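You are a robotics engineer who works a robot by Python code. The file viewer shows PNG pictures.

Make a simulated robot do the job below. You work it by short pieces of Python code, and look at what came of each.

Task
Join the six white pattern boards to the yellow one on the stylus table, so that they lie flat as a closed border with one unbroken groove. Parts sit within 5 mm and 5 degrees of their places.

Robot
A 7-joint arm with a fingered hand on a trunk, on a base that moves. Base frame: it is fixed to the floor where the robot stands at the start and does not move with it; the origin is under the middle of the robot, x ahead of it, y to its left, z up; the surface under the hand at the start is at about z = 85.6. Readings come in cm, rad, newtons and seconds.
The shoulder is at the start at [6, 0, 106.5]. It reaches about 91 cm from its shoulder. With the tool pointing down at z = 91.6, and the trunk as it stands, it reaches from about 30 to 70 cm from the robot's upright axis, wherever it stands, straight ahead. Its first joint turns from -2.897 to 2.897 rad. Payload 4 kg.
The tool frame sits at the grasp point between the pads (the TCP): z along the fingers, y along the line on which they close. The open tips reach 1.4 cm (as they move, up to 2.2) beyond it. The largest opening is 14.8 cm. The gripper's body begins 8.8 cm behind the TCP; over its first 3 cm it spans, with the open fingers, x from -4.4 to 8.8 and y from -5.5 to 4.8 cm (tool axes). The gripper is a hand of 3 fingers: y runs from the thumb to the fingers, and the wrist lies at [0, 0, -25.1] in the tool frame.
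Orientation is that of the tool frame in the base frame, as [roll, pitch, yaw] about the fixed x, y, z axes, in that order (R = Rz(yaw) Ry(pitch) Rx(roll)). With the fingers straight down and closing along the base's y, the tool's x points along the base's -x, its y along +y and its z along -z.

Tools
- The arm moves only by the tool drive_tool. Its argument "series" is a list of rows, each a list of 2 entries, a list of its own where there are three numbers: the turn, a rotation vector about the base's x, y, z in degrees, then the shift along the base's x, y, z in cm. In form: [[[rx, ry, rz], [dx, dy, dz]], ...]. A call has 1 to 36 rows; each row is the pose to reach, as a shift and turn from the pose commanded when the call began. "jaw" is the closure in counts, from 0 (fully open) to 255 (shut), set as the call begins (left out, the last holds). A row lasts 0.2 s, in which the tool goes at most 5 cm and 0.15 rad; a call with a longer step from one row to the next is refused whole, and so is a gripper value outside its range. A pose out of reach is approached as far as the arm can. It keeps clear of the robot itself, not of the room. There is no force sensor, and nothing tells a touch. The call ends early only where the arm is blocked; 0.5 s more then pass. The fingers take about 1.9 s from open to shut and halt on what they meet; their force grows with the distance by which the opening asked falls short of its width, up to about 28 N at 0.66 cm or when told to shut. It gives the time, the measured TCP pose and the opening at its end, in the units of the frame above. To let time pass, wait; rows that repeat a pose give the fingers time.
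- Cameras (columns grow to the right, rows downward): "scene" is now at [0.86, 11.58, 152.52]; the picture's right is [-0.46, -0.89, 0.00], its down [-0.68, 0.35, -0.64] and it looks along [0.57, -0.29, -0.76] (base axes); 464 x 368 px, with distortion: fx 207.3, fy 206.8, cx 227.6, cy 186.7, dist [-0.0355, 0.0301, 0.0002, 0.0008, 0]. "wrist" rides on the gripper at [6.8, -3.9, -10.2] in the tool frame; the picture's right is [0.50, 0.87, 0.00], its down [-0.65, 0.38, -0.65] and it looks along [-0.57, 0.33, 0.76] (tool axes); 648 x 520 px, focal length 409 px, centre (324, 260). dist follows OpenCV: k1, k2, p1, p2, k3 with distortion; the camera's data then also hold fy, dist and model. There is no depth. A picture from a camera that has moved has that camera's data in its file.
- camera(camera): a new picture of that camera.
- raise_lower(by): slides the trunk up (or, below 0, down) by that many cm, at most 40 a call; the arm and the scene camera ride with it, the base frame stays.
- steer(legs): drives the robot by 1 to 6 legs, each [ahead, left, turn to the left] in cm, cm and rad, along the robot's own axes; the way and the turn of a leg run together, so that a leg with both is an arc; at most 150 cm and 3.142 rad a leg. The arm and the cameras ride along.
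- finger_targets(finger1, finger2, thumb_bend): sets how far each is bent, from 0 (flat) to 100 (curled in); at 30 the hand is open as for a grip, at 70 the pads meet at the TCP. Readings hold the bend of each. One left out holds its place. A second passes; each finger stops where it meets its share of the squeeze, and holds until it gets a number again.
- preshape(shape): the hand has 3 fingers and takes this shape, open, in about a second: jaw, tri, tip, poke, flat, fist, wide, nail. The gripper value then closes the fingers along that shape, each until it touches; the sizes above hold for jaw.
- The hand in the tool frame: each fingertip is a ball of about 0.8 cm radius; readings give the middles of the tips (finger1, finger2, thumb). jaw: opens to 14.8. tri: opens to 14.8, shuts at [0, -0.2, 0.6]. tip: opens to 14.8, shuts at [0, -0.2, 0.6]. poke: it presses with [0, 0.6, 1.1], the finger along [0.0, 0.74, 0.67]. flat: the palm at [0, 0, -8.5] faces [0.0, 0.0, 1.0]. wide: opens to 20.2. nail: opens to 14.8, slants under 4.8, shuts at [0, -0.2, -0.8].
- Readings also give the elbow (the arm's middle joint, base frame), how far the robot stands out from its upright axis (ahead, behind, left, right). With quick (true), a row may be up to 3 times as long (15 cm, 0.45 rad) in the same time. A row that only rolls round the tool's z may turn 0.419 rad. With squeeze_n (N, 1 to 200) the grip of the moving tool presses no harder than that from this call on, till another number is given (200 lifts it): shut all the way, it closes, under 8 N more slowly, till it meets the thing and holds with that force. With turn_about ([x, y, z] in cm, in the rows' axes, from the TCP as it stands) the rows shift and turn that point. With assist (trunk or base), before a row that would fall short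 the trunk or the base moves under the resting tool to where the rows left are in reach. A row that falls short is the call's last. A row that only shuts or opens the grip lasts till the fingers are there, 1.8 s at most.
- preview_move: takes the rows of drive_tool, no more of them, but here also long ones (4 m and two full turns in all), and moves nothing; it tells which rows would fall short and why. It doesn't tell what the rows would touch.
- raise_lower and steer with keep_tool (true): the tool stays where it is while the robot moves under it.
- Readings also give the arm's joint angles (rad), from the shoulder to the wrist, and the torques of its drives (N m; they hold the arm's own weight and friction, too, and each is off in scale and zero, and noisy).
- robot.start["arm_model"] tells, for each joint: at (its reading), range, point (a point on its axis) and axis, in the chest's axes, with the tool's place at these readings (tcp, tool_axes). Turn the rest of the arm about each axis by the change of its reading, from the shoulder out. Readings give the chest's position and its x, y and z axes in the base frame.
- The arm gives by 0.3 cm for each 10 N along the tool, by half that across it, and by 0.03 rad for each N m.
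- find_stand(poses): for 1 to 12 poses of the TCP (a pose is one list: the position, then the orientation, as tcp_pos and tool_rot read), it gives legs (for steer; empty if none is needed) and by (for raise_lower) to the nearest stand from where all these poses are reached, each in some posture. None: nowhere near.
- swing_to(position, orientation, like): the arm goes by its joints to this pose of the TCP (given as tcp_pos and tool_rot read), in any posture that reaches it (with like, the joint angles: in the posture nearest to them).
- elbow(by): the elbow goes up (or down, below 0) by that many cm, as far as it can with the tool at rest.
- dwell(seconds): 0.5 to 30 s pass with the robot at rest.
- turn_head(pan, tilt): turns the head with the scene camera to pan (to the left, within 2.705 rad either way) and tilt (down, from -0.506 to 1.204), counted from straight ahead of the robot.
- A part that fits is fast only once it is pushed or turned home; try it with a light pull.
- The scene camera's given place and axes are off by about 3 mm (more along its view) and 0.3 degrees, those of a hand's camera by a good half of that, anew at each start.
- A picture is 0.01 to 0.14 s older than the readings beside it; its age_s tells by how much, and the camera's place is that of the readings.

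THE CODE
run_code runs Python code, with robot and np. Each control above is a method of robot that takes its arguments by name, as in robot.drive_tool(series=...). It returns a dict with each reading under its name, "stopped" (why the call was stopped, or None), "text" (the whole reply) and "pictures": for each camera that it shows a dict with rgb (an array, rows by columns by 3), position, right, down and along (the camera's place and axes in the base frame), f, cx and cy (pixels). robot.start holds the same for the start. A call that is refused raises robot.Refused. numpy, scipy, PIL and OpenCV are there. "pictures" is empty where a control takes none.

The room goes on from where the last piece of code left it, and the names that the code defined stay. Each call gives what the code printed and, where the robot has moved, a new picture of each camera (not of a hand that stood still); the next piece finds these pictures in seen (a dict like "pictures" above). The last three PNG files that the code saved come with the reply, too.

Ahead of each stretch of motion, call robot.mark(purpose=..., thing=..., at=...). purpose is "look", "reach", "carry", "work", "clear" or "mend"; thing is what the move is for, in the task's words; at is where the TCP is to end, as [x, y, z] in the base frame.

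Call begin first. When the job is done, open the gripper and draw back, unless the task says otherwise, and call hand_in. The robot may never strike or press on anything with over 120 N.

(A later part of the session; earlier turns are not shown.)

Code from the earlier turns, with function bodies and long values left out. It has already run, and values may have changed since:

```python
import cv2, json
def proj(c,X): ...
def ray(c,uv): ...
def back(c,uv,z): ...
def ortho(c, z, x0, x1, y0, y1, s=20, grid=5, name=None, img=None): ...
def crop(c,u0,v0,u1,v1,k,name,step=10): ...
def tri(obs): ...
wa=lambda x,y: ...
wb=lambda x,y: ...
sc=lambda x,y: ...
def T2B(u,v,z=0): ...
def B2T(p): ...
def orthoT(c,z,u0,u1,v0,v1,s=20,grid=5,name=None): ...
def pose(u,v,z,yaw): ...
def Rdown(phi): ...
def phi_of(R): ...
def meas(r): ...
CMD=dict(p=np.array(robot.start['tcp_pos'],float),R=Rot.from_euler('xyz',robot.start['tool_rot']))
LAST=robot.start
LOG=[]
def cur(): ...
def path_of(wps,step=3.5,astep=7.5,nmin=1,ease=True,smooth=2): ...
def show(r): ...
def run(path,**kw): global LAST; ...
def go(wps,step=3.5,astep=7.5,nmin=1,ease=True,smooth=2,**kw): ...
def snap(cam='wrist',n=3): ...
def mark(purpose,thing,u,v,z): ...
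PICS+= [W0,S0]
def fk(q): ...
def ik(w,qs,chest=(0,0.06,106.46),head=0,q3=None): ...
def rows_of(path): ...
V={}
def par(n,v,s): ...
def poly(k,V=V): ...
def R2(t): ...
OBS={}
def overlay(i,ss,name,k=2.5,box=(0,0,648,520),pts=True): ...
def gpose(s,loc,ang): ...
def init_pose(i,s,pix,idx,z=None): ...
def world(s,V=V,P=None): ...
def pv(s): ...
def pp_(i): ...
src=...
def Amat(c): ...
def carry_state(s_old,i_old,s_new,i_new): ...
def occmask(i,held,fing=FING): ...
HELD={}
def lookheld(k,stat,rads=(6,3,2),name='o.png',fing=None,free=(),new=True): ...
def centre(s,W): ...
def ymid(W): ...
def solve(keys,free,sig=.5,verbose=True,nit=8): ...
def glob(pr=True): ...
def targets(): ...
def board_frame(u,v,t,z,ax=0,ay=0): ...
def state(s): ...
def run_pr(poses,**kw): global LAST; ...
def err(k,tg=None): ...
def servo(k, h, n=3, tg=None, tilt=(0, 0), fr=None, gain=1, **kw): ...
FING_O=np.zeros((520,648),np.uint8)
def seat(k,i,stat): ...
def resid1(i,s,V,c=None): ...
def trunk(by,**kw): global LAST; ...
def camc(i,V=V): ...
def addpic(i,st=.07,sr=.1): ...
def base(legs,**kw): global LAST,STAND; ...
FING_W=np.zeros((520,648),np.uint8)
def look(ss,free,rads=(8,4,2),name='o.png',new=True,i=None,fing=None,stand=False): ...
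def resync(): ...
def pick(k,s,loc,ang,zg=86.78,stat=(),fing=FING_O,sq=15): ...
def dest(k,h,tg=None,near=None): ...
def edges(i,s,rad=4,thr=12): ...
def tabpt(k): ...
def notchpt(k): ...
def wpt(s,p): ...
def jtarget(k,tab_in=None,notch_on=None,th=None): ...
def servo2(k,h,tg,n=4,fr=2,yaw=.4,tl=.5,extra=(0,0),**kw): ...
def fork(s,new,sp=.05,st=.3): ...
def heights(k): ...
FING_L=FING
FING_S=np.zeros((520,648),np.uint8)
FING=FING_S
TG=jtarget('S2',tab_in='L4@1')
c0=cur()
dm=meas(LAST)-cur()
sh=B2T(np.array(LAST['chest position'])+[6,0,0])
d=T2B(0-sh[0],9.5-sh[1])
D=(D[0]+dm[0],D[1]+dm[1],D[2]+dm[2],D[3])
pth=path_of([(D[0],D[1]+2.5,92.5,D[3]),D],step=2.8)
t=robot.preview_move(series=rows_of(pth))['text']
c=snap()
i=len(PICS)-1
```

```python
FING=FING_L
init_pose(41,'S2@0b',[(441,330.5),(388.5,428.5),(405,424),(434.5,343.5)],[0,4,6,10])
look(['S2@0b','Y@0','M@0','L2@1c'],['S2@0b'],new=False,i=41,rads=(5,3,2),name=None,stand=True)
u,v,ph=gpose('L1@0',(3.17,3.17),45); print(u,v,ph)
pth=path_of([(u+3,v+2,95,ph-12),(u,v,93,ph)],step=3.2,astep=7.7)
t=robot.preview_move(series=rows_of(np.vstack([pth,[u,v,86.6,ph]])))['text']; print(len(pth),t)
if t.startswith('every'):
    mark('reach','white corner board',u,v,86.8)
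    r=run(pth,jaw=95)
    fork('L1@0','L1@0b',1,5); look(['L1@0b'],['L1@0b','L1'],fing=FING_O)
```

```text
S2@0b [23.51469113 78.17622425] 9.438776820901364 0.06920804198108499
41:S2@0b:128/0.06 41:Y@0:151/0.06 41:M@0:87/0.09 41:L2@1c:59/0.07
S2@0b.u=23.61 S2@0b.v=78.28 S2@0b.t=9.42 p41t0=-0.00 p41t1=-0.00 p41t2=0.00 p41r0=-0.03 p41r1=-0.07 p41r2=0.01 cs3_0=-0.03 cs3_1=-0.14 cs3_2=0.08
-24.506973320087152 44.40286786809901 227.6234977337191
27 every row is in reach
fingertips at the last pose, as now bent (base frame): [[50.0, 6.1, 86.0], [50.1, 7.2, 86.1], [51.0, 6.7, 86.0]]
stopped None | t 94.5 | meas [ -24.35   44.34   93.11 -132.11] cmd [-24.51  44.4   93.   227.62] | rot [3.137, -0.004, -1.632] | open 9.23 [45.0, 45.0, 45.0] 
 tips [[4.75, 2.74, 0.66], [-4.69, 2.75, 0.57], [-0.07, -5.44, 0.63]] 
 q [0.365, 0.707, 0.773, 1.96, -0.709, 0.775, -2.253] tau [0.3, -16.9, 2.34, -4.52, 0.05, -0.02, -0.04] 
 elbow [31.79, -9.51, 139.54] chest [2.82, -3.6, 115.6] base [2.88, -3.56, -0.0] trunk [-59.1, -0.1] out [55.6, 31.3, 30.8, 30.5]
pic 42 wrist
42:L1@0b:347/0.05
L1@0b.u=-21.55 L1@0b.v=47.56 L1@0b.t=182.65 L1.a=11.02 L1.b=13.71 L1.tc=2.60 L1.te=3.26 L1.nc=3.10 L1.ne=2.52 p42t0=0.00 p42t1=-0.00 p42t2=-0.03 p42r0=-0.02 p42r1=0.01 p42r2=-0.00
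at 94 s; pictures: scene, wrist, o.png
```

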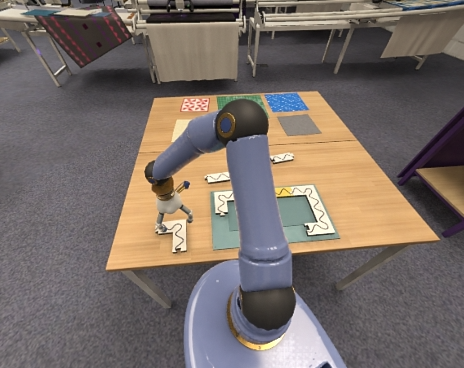

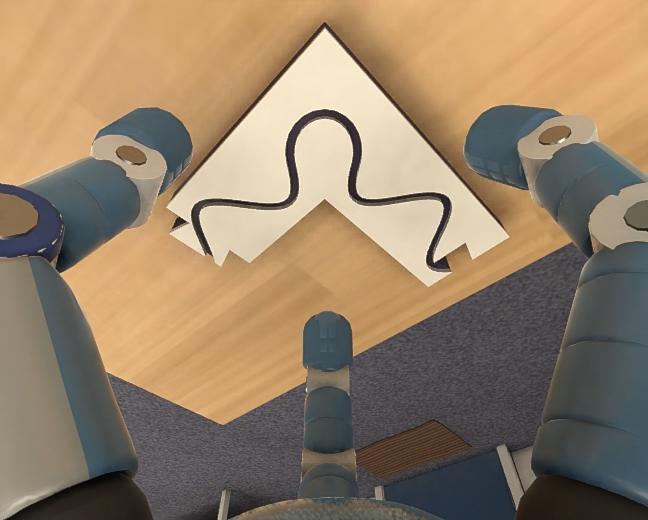

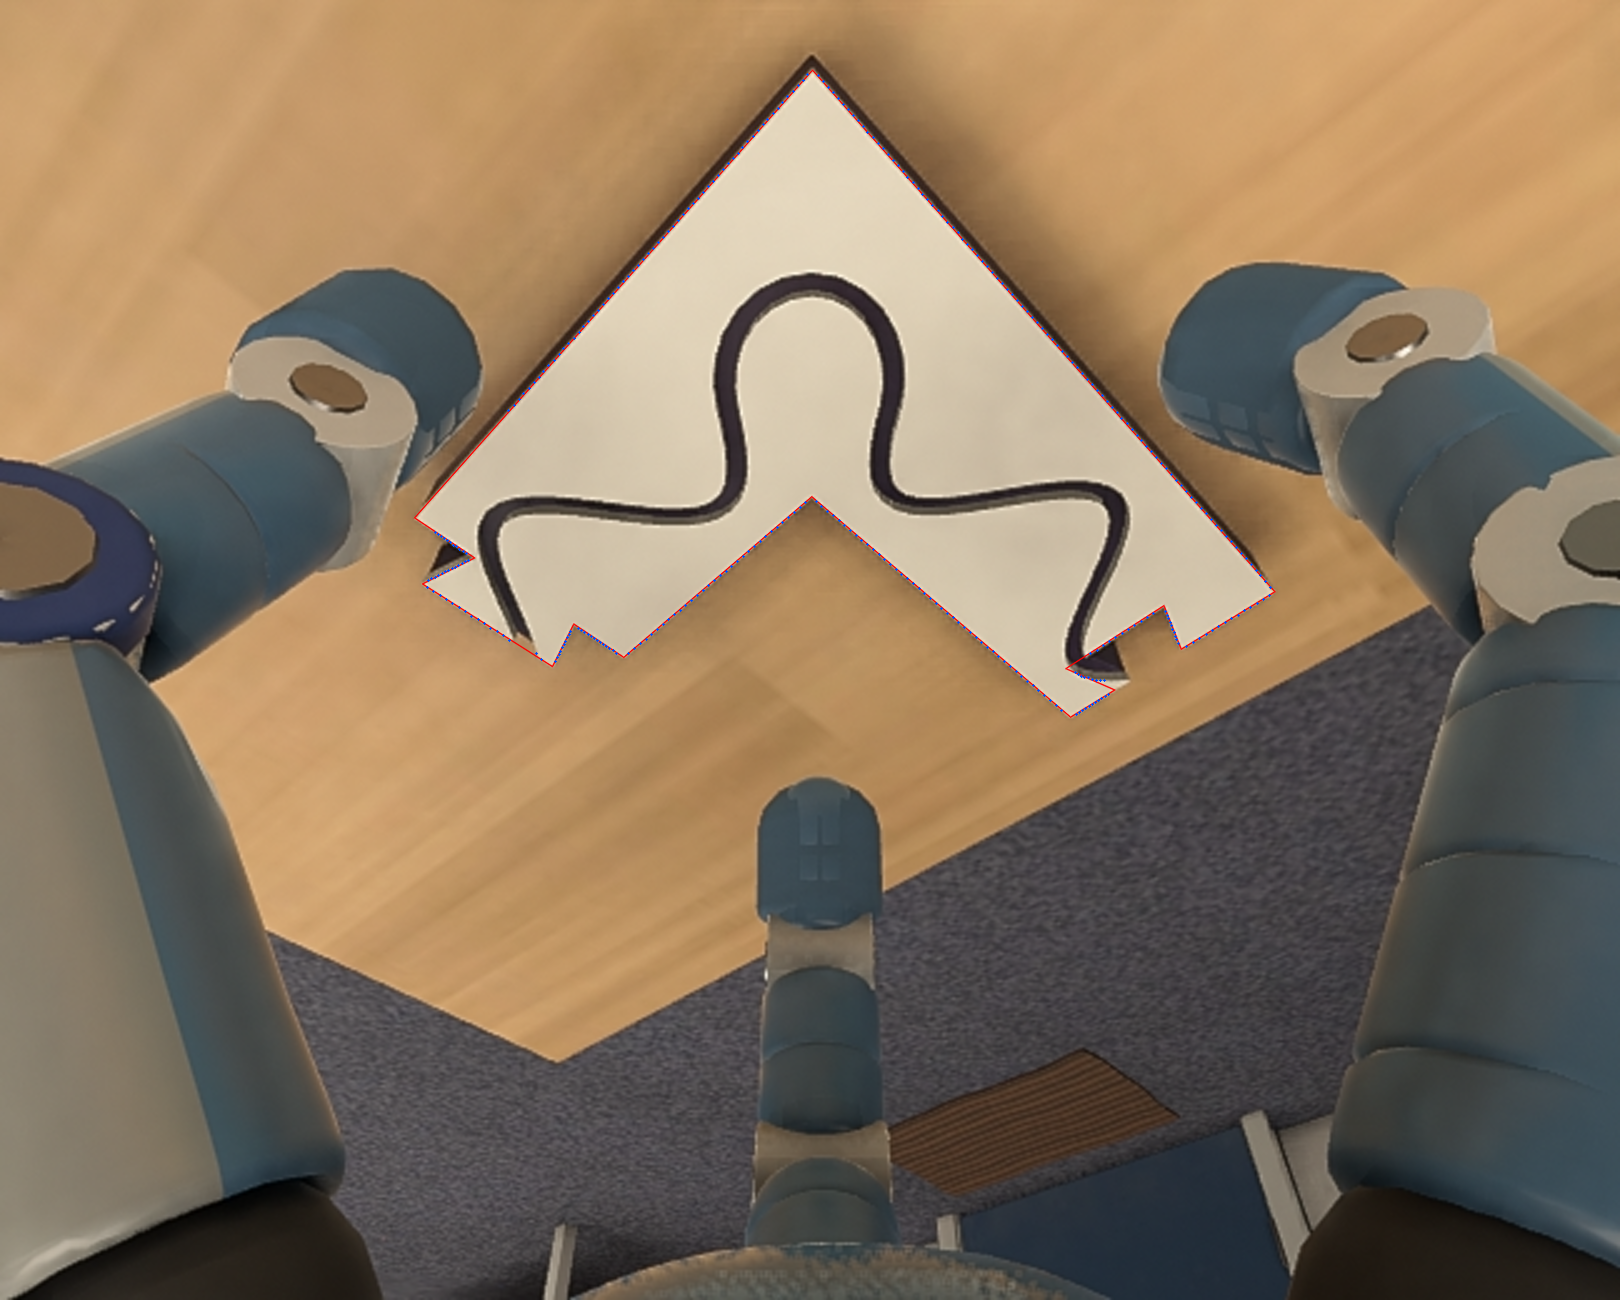

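```python
_e2=edges
def edges(i,s,rad=4,thr=12):
    _e2(i,s,rad,thr)
    if s.startswith('L1'): o=OBS[(i,s)]; OBS[(i,s)]=o[o[:,0]!=9]
par('L1.nc',2.89,.01); par('L1.ne',2.12,.1)
for k in list(OBS):
    if k[1].startswith('L1'): edges(*k,rad=2)
def pick(k,s,loc,ang,zg=86.78,stat=(),fing=FING_O,sq=15,hold=11,purpose='reach'):
    u,v,ph=gpose(s,loc,ang); ph=CMD['phi']+(ph-CMD['phi']+180)%360-180
    mark(purpose,'white corner board' if k[0]=='L' else 'white straight board',u,v,zg)
    if cur()[2]>90:
        r=go([(u,v,88.8,ph)],step=2,nmin=4)
        old=np.array([V[s+'.u'],V[s+'.v']]); i=look([s],[s],rads=(6,3,2),name=None,fing=fing)
        if len(OBS[(i,s)])<150 or np.linalg.norm(old-[V[s+'.u'],V[s+'.v']])>.4 or np.median(abs(resid1(i,s,V)))>.3: print('MOVED?'); overlay(i,[s],'o.png'); return False
        u,v,_=gpose(s,loc,ang)
    d=meas(LAST)-cur()
    r=go([(u-d[0]*.7,v-d[1]*.7,zg,ph)],step=1,nmin=3)
    if meas(r)[2]>zg+.35: print('HIGH'); return False
    r=run([cur()]*hold,jaw=255,squeeze_n=sq)
    snap(); i=len(PICS)-1; addpic(i); h=f'{k}@h{i}'
    for n in 'uvt': par(f'{h}.{n}',V[f'{s}.{n}'],1 if n!='t' else 5)
    par(h+'.z',V['zW'],.5);par(h+'.ax',0,3);par(h+'.ay',0,3); HELD[k]=(h,i)
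    lookheld(k,list(stat),rads=(10,5,2),new=False); return True
ok=pick('L1','L1@0b',(3.1,3.1),45,zg=86.78,hold=3)
sd=glob()
```

```text
stopped None | t 95.7 | meas [ -24.6    44.34   88.8  -132.22] cmd [-24.5   44.33  88.8  227.65] | rot [3.137, -0.004, -1.634] | open 9.23 [45.0, 45.0, 45.0] 
 tips [[4.75, 2.74, 0.66], [-4.69, 2.75, 0.57], [-0.07, -5.44, 0.63]] 
 q [0.302, 0.791, 0.691, 1.955, -0.787, 0.696, -2.192] tau [0.04, -17.83, 2.01, -3.98, -0.06, 0.01, 0.08] 
 elbow [34.39, -9.13, 137.38] chest [2.83, -3.59, 115.6] base [2.88, -3.56, -0.0] trunk [-59.1, -0.1] out [55.7, 31.3, 30.8, 30.5]
pic 43 wrist
43:L1@0b:419/0.12
L1@0b.u=-21.43 L1@0b.v=47.66 L1@0b.t=182.65 p43t0=0.00 p43t1=0.00 p43t2=-0.01 p43r0=0.13 p43r1=-0.02 p43r2=-0.00
stopped None | t 97.1 | meas [ -24.45   44.36   87.01 -132.22] cmd [-24.31  44.41  86.78 227.65] | rot [3.137, -0.004, -1.634] | open 9.23 [45.0, 45.0, 45.0] 
 tips [[4.75, 2.74, 0.66], [-4.69, 2.75, 0.57], [-0.07, -5.44, 0.63]] 
 q [0.279, 0.827, 0.653, 1.953, -0.824, 0.658, -2.169] tau [0.17, -18.58, 2.13, -3.8, -0.05, -0.01, 0.04] 
 elbow [35.23, -8.98, 136.32] chest [2.82, -3.59, 115.6] base [2.88, -3.56, -0.0] trunk [-59.1, -0.1] out [55.7, 31.3, 30.8, 30.5]
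stopped None | t 99.3 | meas [ -24.46   44.38   86.97 -132.22] cmd [-24.31  44.41  86.78 227.65] | rot [3.137, -0.004, -1.634] | open 5.98 [55.0, 54.0, 54.0] 
 tips [[3.24, 1.76, 0.55], [-3.31, 1.85, 0.59], [0.01, -3.56, 0.52]] 
 q [0.279, 0.827, 0.653, 1.951, -0.824, 0.658, -2.168] tau [-0.37, -18.15, 2.13, -3.98, -0.01, 0.12, 0.05] 
 elbow [35.22, -8.81, 136.18] chest [2.83, -3.58, 115.6] base [2.88, -3.56, -0.0] trunk [-59.1, -0.1] out [55.1, 31.3, 30.8, 30.5]
pic 44 wrist
44:L1@h44:333/0.09
L1@h44.u=-21.62(0.07) L1@h44.v=47.76(0.07) L1@h44.t=182.81(0.10) L1@h44.z=86.36(0.07) L1@h44.ax=-0.13(0.12) L1@h44.ay=0.03(0.11) p44t0=-0.00(0.07) p44t1=-0.00(0.07) p44t2=-0.00(0.07) p44r0=-0.00(0.10) p44r1=0.00(0.10) p44r2=0.00(0.10)
ct0=-0.12(0.03) cr0=-0.21 ct1=-0.16(0.06) cr1=-0.19(0.04) ct2=-0.06(0.08) cr2=0.17(0.04) zW=86.34(0.09) zY=86.94(0.09) zM=85.48(0.09) zI=85.73(0.09) w=5.18 d=1.32 nd=1.33 fl=0.80 bias=0.22 Y@0.u=27.21 Y@0.v=60.49 Y@0.t=179.73(0.04) Y.a=24.92 Y.b=0.00(0.50) Y.tc=1.99 Y.te=2.78 Y.nc=3.67 Y.ne=1.99(0.04) L3.a=11.33 L3.b=11.04 L3.tc=2.89 L3.te=1.98 L3.nc=2.00 L3.ne=2.92 L1.a=11.03 L1.b=13.73 L1.tc=2.60 L1.te=3.27 L1.nc=2.89 L1.ne=2.11 S1.a=13.23 S1.b=0.00(0.50) S1.tc=1.59 S1.te=2.09(0.03) S1.nc=2.59 S1.ne=3.40 S2.a=11.62 S2.b=0.00(0.50) S2.tc=3.19 S2.te=2.58 S2.nc=1.60 S2.ne=2.21 L4.a=11.34 L4.b=11.05 L4.tc=2.19 L4.te=1.78 L4.nc=3.19 L4.ne=2.73 L2.a=11.05 L2.b=13.74 L2.tc=3.69 L2.te=1.88 L2.nc=2.19 L2.ne=1.93 M@0.u=-10.83(0.03) M@0.v=33.65(0.03) M@0.t=-0.27(0.04) M.a=50.89(0.03) M.b=28.89 I@0.u=-3.68 I@0.v=40.71 I@0.t=-0.27(0.04) I.a=36.64(0.03) I.b=14.67 gb=-0.46(0.05) cs1_0=0.00(0.04) cs1_1=-0.01(0.04) cs1_2=0.01(0.04) cs2_0=0.11(0.08) cs2_1=0.08(0.11) cs2_2=-0.00(0.10) cs3_0=-0.01(0.09) cs3_1=-0.12(0.12) cs3_2=0.07(0.10)
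at 99 s; pictures: scene, wrist, o.png
```

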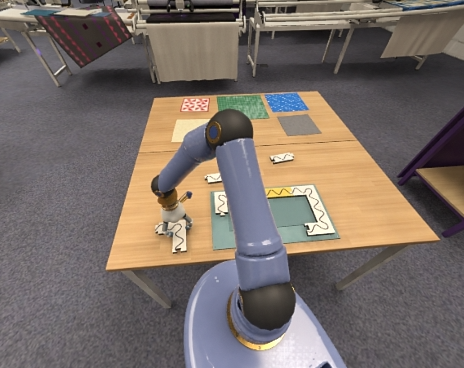

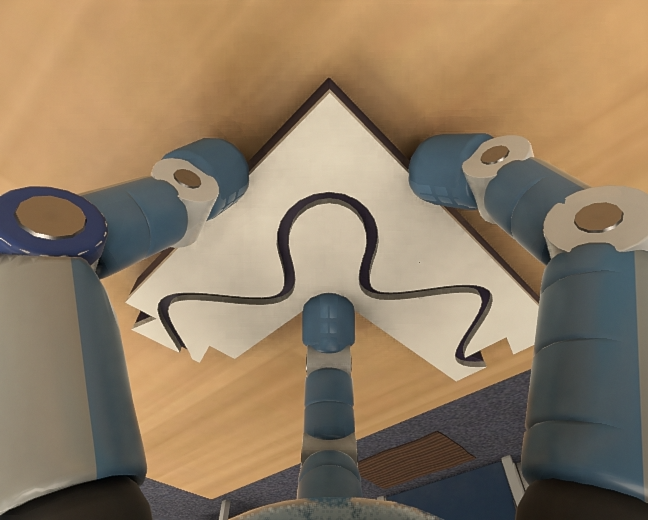

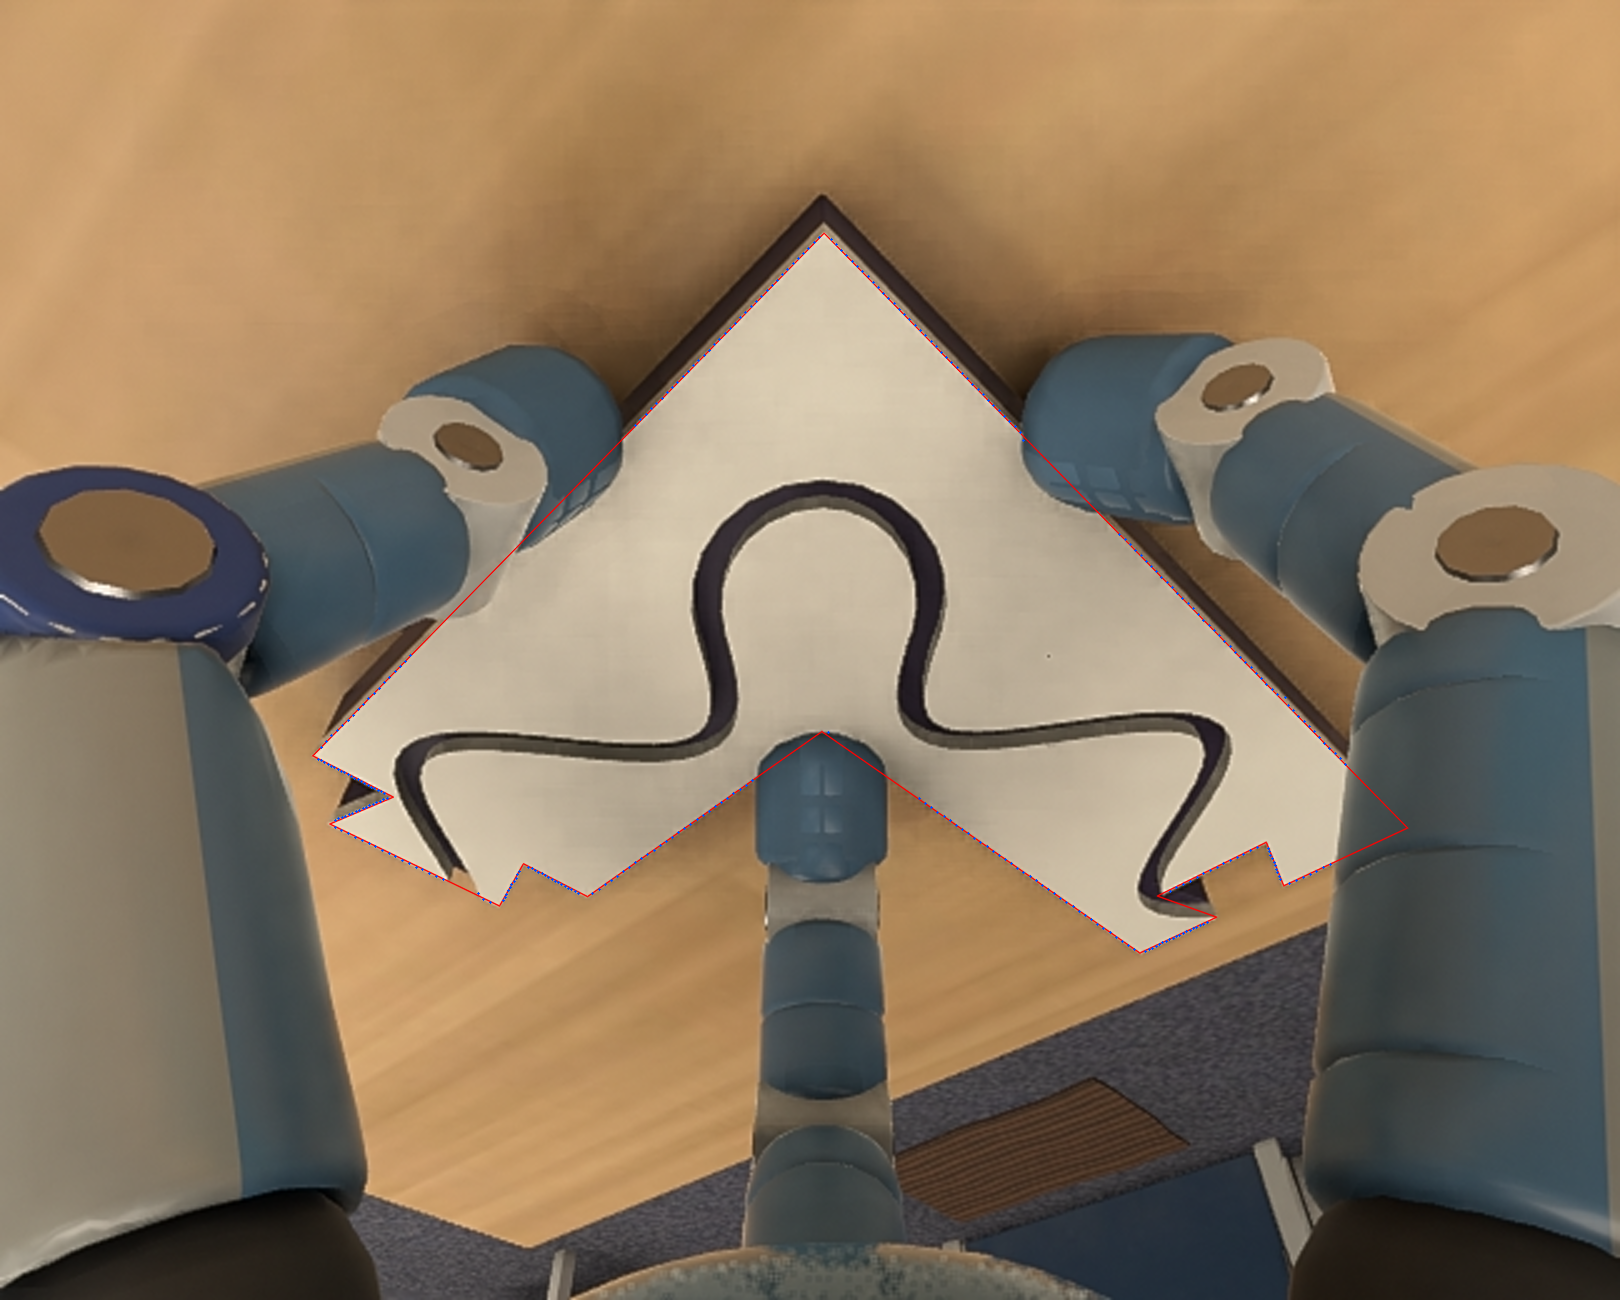

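```python
def relh(k): return LAST['tcp_pos'][2]+ (camc(HELD[k][1])['position'][2]-PICS[HELD[k][1]]['position'][2]) - V[HELD[k][0]+'.z']
print('before',relh('L1'), [ (s,round(PICS[i]['read']['tcp_pos'][2]+camc(i)['position'][2]-PICS[i]['position'][2]-V[s+'.z'],2)) for s,i in [('L2@0c',7),('L2@h8',8),('L4@h21',21),('L4@h22',22),('L3@h30',30),('L3@h31',31),('S2@h40',40)]])
mark('mend','white corner board',*cur()[:2],86.5)
c0=cur()
run([c0,c0+[0,0,-.1,0],c0+[0,0,-.3,0]],jaw=132)
run([cur()]*2,jaw=255,squeeze_n=18)
lookheld('L1',[],rads=(12,6,2),name=None); print('after',relh('L1'))
```

```text
before 0.5737845828522268 [('L2@0c', np.float64(0.14)), ('L2@h8', np.float64(0.3)), ('L4@h21', np.float64(0.34)), ('L4@h22', np.float64(0.26)), ('L3@h30', np.float64(0.36)), ('L3@h31', np.float64(0.21)), ('S2@h40', np.float64(0.35))]
stopped None | t 101.0 | meas [ -24.35   44.48   86.72 -132.22] cmd [-24.31  44.41  86.48 227.65] | rot [3.137, -0.004, -1.634] | open 7.16 [51.0, 51.0, 51.0] 
 tips [[3.7, 2.21, 0.59], [-3.88, 2.21, 0.64], [0.0, -4.35, 0.74]] 
 q [0.278, 0.833, 0.648, 1.953, -0.829, 0.653, -2.166] tau [0.26, -17.93, 2.15, -3.65, -0.04, -0.01, 0.05] 
 elbow [35.28, -8.75, 136.23] chest [2.83, -3.59, 115.6] base [2.88, -3.56, -0.0] trunk [-59.1, -0.1] out [55.4, 31.3, 30.8, 30.5]
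stopped None | t 102.3 | meas [ -24.36   44.48   86.67 -132.22] cmd [-24.31  44.41  86.48 227.65] | rot [3.138, -0.004, -1.634] | open 5.94 [55.0, 54.0, 54.0] 
 tips [[3.23, 1.79, 0.55], [-3.3, 1.88, 0.68], [0.04, -3.72, 0.47]] 
 q [0.278, 0.833, 0.646, 1.953, -0.831, 0.651, -2.164] tau [-0.01, -18.09, 2.3, -3.85, 0.01, 0.06, 0.0] 
 elbow [35.28, -8.75, 136.23] chest [2.83, -3.59, 115.6] base [2.88, -3.56, -0.0] trunk [-59.1, -0.1] out [55.1, 31.3, 30.8, 30.5]
pic 45 wrist
45:L1@h45:335/0.07
L1@h45.u=-21.33(0.10) L1@h45.v=47.69(0.10) L1@h45.t=-176.91(0.15) L1@h45.z=86.29(0.10) L1@h45.ax=-0.04(0.16) L1@h45.ay=-0.06(0.16) p45t0=-0.00(0.10) p45t1=0.00(0.10) p45t2=-0.01(0.10) p45r0=-0.00(0.15) p45r1=-0.00(0.15) p45r2=-0.00(0.15)
after 0.3028013502538158
at 102 s; pictures: scene, wrist
```

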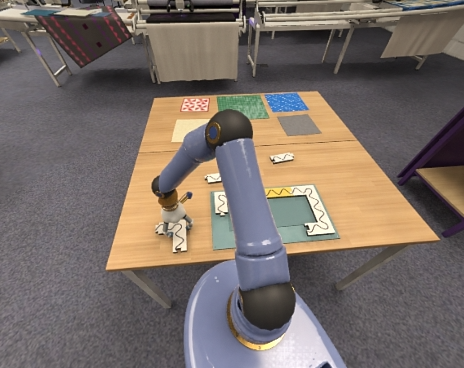

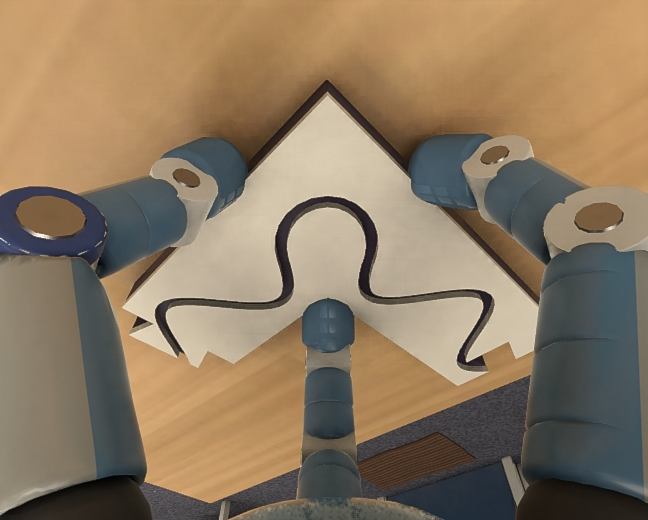

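```python
TG=jtarget('L1',notch_on='L3@1'); print(np.round(TG,3),np.round(targets()['L1'],3))
D=dest('L1',2.4,TG,near=45); c0=cur(); dm=meas(LAST)-cur(); print(D)
pth=path_of([(c0[0],c0[1],87.6,c0[3]),(c0[0],c0[1],89.5,c0[3]-2),(c0[0]+2,c0[1],91.5,c0[3]-20),(D[0]-1.5,D[1]+1,91.3,D[3]+12),D],step=1.5,astep=7.9,smooth=1)
t=robot.preview_move(series=rows_of(pth))['text']; print(len(pth),t)
if t.startswith('every'):
    mark('carry','white corner board',D[0],D[1],87.3)
    r=run(pth)
    ST=['Y@0','M@0','I@0','L3@1']
    lookheld('L1',ST,rads=(8,4,2)); err('L1',TG)
```

```text
[-8.829 35.51  -0.274] [-8.927 35.5   -0.274]
(np.float64(-5.655765925791913), np.float64(38.61132002518107), np.float64(89.52203049904101), np.float64(44.28044886055329))
28 every row is in reach
fingertips at the last pose, as now bent (base frame): [[40.3, -5.8, 89.1], [39.6, -12.2, 89.0], [34.4, -8.3, 89.0]]
stopped None | t 108.8 | meas [-5.9  38.71 89.5  44.25] cmd [-5.66 38.61 89.52 44.28] | rot [3.137, -0.007, 1.446] | open 5.92 [55.0, 54.0, 54.0] 
 tips [[3.1, 1.84, 0.45], [-3.3, 1.88, 0.68], [-0.01, -3.59, 0.55]] 
 q [0.161, 0.426, -0.017, 2.438, 0.054, 0.272, -0.105] tau [-0.21, -12.97, -0.1, -3.05, 0.02, 0.01, 0.05] 
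 elbow [25.88, -6.19, 144.79] chest [2.82, -3.59, 115.6] base [2.88, -3.56, -0.0] trunk [-59.1, -0.1] out [40.4, 31.3, 30.8, 30.5]
pic 46 wrist
46:L1@h46:302/0.07 46:Y@0:78/0.05 46:M@0:98/0.12 46:I@0:2/0.35 46:L3@1:54/0.04
L1@h46.u=-8.84(0.01) L1@h46.v=35.70(0.01) L1@h46.t=-0.76(0.04) L1@h46.z=89.21(0.02) L1@h46.ax=-0.62(0.09) L1@h46.ay=-0.43(0.08) p46t0=0.09(0.02) p46t1=-0.02(0.01) p46t2=-0.02(0.03) p46r0=-0.01(0.04) p46r1=-0.09(0.06) p46r2=-0.03(0.03)
  tab: off [0.012 0.091] above seat 2.19
  notch: off [0.102 0.164] above seat 2.2
  mid: off [0.016 0.164] above seat 2.28
  angle off -0.49 tilt [-0.62 -0.43]
at 109 s; pictures: scene, wrist, o.png
```

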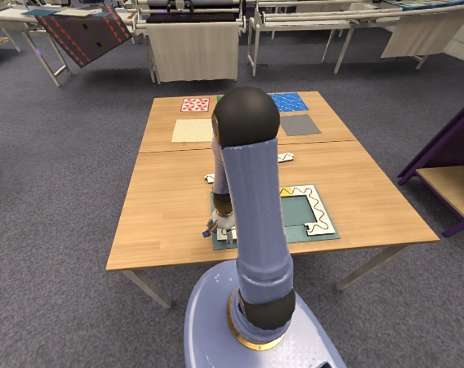

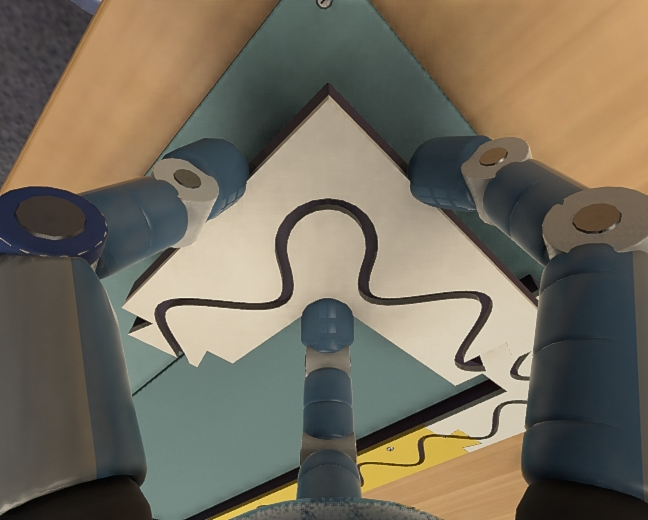

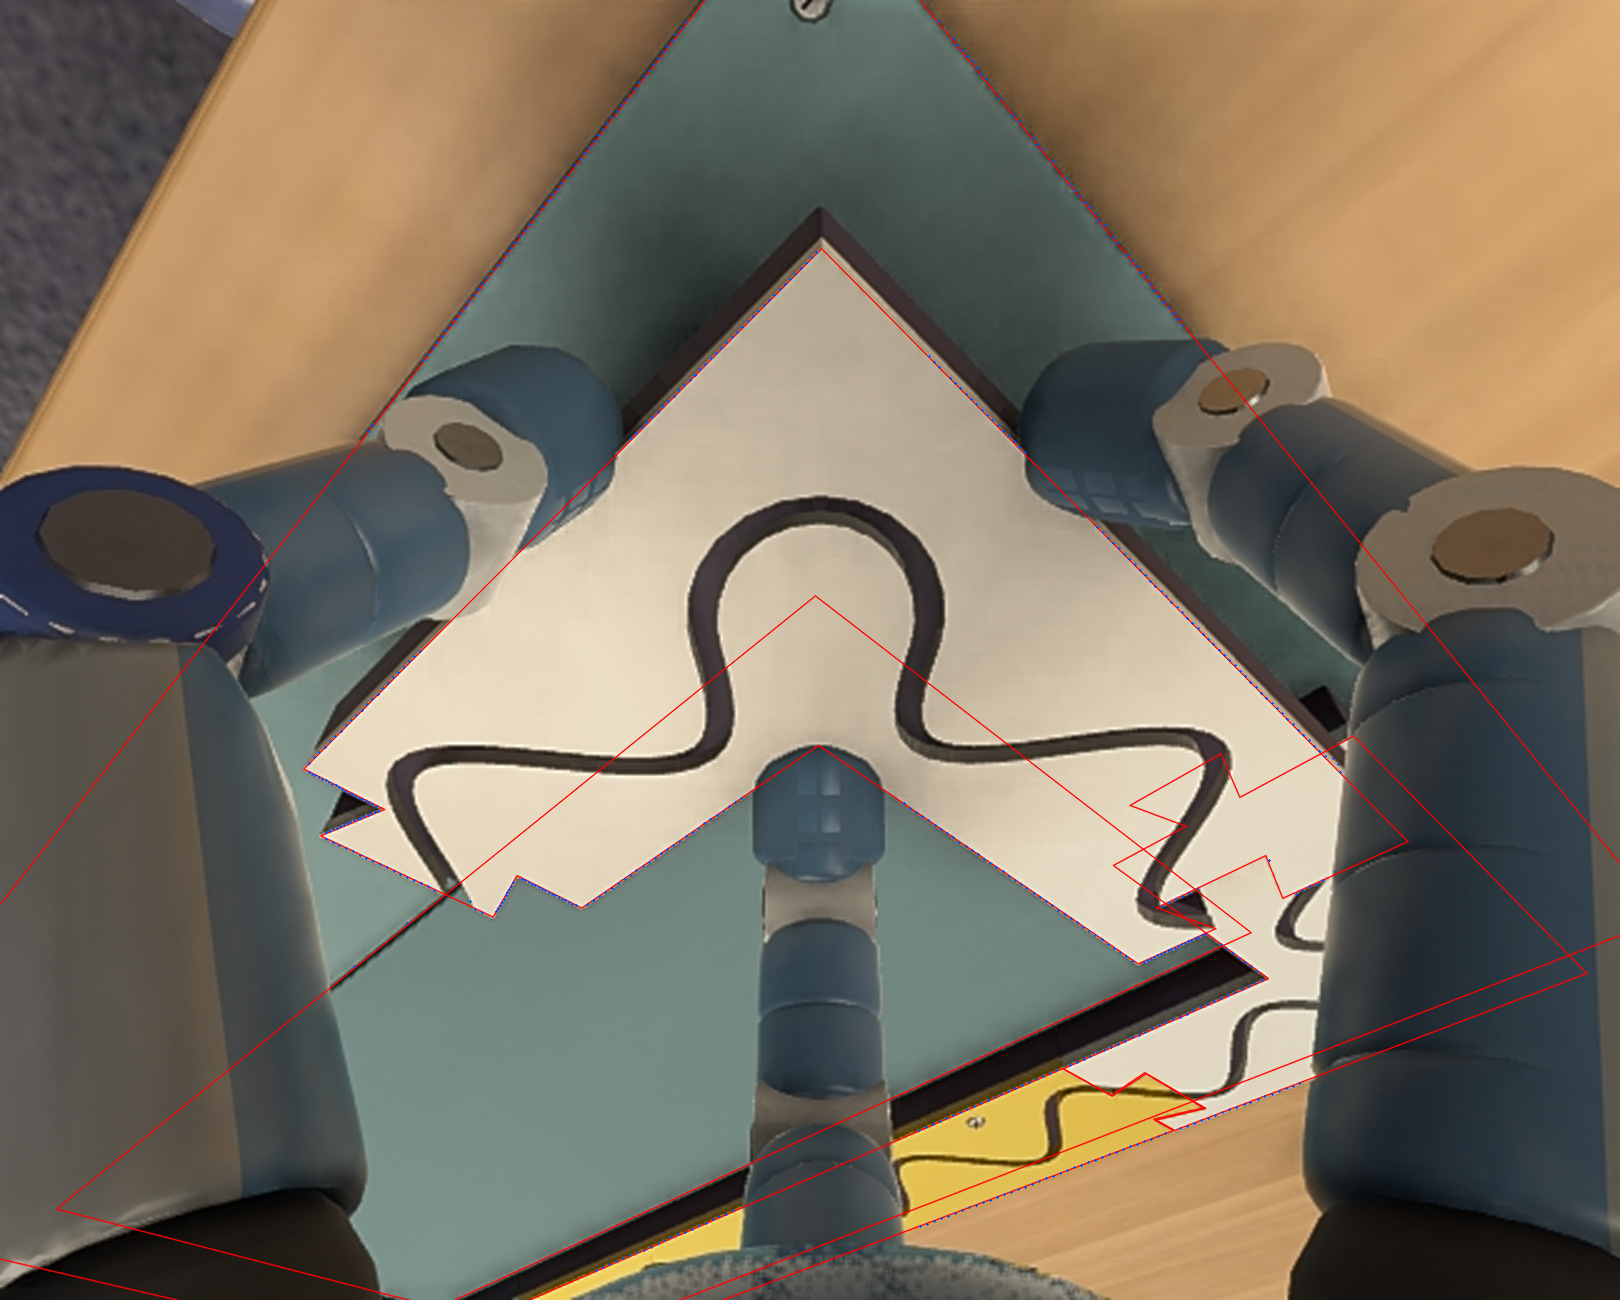

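```python
servo2('L1',1.78,TG,n=3,fr=2,yaw=1,tl=.7)
lookheld('L1',ST,rads=(8,4,2),name=None); err('L1',TG)
```

```text
stopped None | t 109.7 | meas [-5.96 38.49 88.97 44.88] cmd [-5.67 38.45 89.03 44.77] | rot [3.131, 0.003, 1.457] | open 5.92 [55.0, 54.0, 54.0] 
 tips [[3.1, 1.84, 0.45], [-3.3, 1.88, 0.68], [-0.01, -3.59, 0.55]] 
 q [0.14, 0.442, -0.031, 2.449, 0.042, 0.243, -0.094] tau [0.02, -13.78, -0.07, -2.73, 0.01, 0.01, -0.01] 
 elbow [26.37, -6.32, 144.59] chest [2.83, -3.59, 115.6] base [2.88, -3.56, -0.0] trunk [-59.1, -0.1] out [40.2, 31.3, 30.8, 30.5]
pic 47 wrist
47:L1@h47:313/0.07 47:Y@0:73/0.05 47:M@0:89/0.11 47:I@0:1/0.43 47:L3@1:57/0.06
L1@h47.u=-8.77(0.01) L1@h47.v=35.51(0.01) L1@h47.t=-0.23(0.04) L1@h47.z=88.65(0.02) L1@h47.ax=-0.13(0.08) L1@h47.ay=0.00(0.08) p47t0=0.03(0.01) p47t1=0.08(0.01) p47t2=-0.04(0.03) p47r0=0.06(0.04) p47r1=-0.03(0.06) p47r2=-0.06(0.03)
  tab: off [0.053 0.004] above seat 1.7
  notch: off [ 0.045 -0.002] above seat 1.72
  mid: off [ 0.053 -0.002] above seat 1.72
  angle off 0.04 tilt [-0.13  0.  ]
at 110 s; pictures: scene, wrist
```

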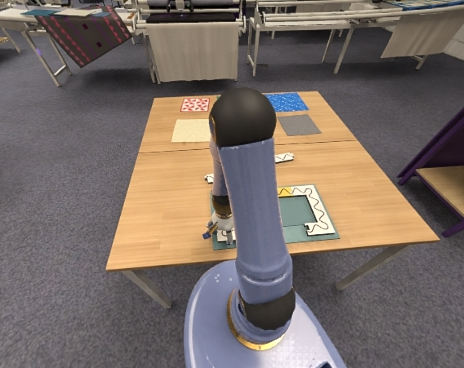

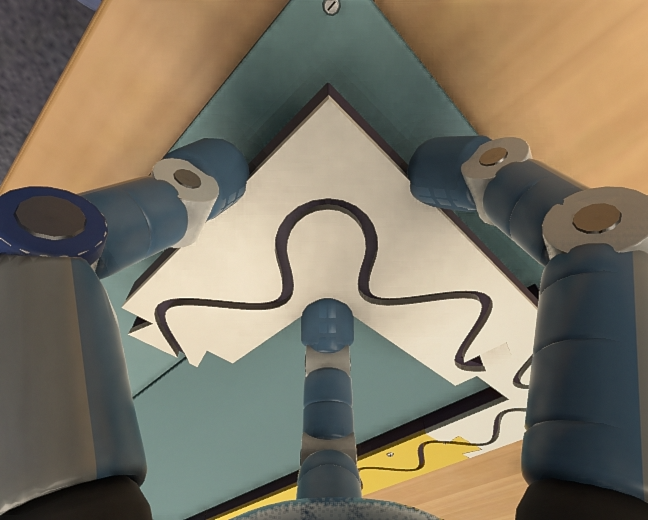

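```python
servo2('L1',.9,TG,n=4,fr=1,yaw=0,tl=0,extra=(-.01,0))
fork('L3@1','L3@1b'); ST=['Y@0','M@0','I@0','L3@1b']
lookheld('L1',ST,rads=(8,4,2),name=None,free=['L3@1b']); err('L1',TG); print(heights('L1'))
crop(PICS[-1],400,270,560,430,7,'a.png')
```

```text
stopped None | t 110.8 | meas [-5.89 38.59 88.26 44.88] cmd [-5.74 38.45 88.21 44.77] | rot [3.131, 0.003, 1.457] | open 5.92 [55.0, 54.0, 54.0] 
 tips [[3.05, 1.9, 0.48], [-3.42, 1.85, 0.56], [-0.01, -3.59, 0.55]] 
 q [0.138, 0.469, -0.03, 2.443, 0.044, 0.218, -0.093] tau [-0.32, -13.37, -0.11, -2.65, 0.03, -0.02, 0.05] 
 elbow [26.92, -5.98, 144.17] chest [2.83, -3.59, 115.6] base [2.88, -3.56, -0.0] trunk [-59.1, -0.1] out [40.3, 31.3, 30.8, 30.5]
pic 48 wrist
48:L1@h48:313/0.06 48:Y@0:49/0.09 48:M@0:56/0.17 48:L3@1b:89/0.07
L1@h48.u=-8.89(0.01) L1@h48.v=35.60(0.01) L1@h48.t=-0.48(0.05) L1@h48.z=87.89(0.03) L1@h48.ax=-0.14(0.11) L1@h48.ay=-0.06(0.08) p48t0=0.07(0.02) p48t1=0.09(0.02) p48t2=-0.04(0.03) p48r0=-0.02(0.08) p48r1=0.00(0.07) p48r2=-0.02(0.04) L3@1b.u=-8.76(0.02) L3@1b.v=60.68(0.03) L3@1b.t=-90.20(0.13)
  tab: off [-0.055  0.051] above seat 0.93
  notch: off [-0.017  0.083] above seat 0.94
  mid: off [-0.054  0.083] above seat 0.95
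  angle off -0.21 tilt [-0.14 -0.06]
(np.float64(0.9305557420608181), np.float64(0.9644758977699723))
at 111 s; pictures: scene, wrist, a.png
```

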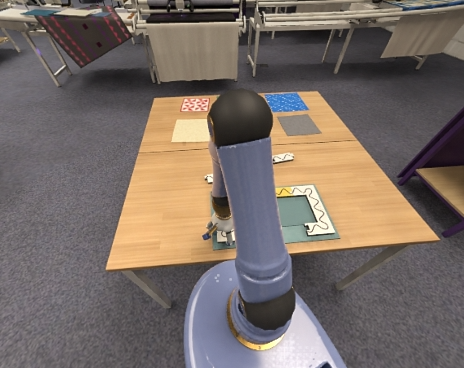

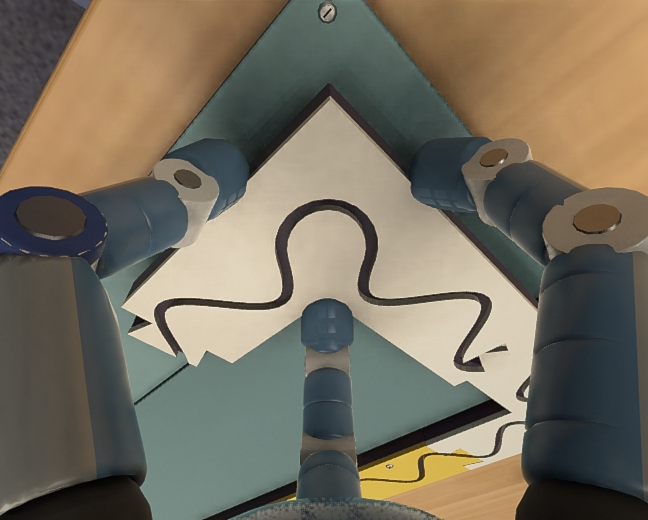

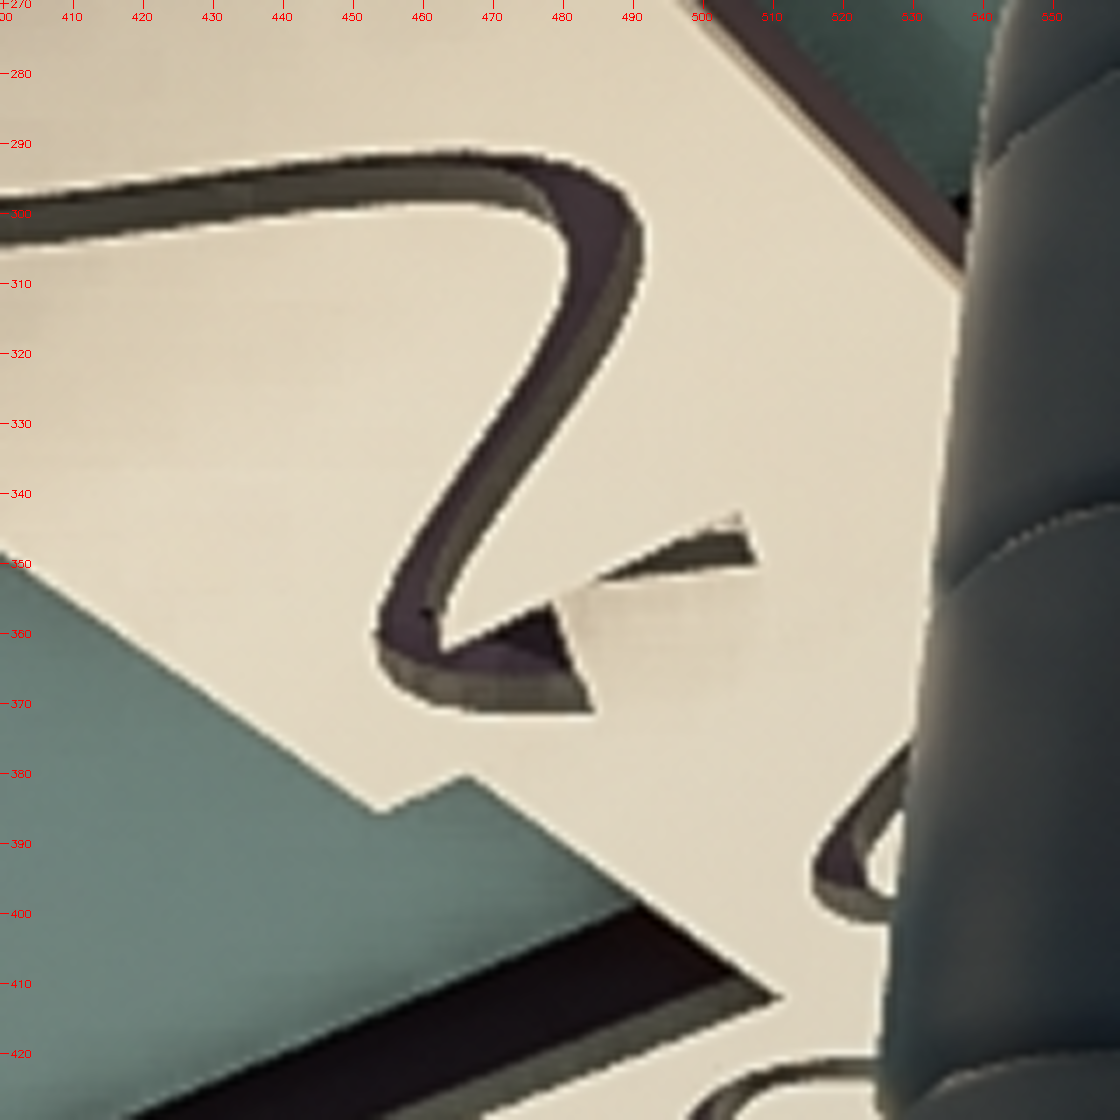

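```python
exec(src.replace('def edges','def _edges').replace('col[2]>140 and col[0]>165 and col[2]>.72*col[0]','col[2]>115 and col[0]>140 and col[2]>.74*col[0] and col[0]>col[2]').replace('col[1]>95','col[1]>65'))
TN=targets()['L1']
servo2('L1',.1,TN,n=4,fr=2,yaw=.5,tl=.3,extra=(-.01,0))
fork('L3@1b','L3@1c'); ST=['Y@0','M@0','I@0','L3@1c']
lookheld('L1',ST,rads=(8,4,2),free=['L3@1c']); err('L1',TN); print(heights('L1'))
print('span',np.linalg.norm(wpt('L4@1',notchpt('L4'))-wpt(HELD['L1'][0],tabpt('L1'))),V['S1.a']+V['S2.a'])
```

```text
stopped None | t 112.0 | meas [-5.94 38.43 87.45 44.88] cmd [-5.79 38.36 87.35 44.87] | rot [3.131, 0.003, 1.457] | open 5.93 [55.0, 54.0, 54.0] 
 tips [[3.05, 1.9, 0.48], [-3.35, 1.88, 0.62], [-0.01, -3.59, 0.55]] 
 q [0.138, 0.494, -0.026, 2.443, 0.045, 0.194, -0.093] tau [-0.06, -13.27, 0.02, -2.48, 0.04, -0.02, 0.0] 
 elbow [27.56, -6.42, 143.44] chest [2.83, -3.59, 115.6] base [2.88, -3.56, -0.0] trunk [-59.1, -0.1] out [40.3, 31.3, 30.8, 30.5]
pic 49 wrist
49:L1@h49:305/0.08 49:Y@0:41/0.07 49:M@0:108/0.12 49:I@0:6/0.23 49:L3@1c:91/0.08
L1@h49.u=-8.93(0.01) L1@h49.v=35.53(0.01) L1@h49.t=-0.39(0.04) L1@h49.z=87.18(0.03) L1@h49.ax=-0.15(0.11) L1@h49.ay=-0.17(0.08) p49t0=0.08(0.02) p49t1=0.08(0.02) p49t2=-0.02(0.03) p49r0=0.08(0.08) p49r1=0.11(0.07) p49r2=-0.03(0.04) L3@1c.u=-8.74(0.02) L3@1c.v=60.70(0.02) L3@1c.t=-90.34(0.11)
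  tab: off [0.002 0.007] above seat 0.23
  notch: off [0.024 0.025] above seat 0.22
  mid: off [0.003 0.025] above seat 0.25
  angle off -0.12 tilt [-0.15 -0.17]
(np.float64(0.20942869452214552), np.float64(0.26309444403895554))
span 24.972528699993592 24.849343916719157
at 112 s; pictures: scene, wrist, o.png
```

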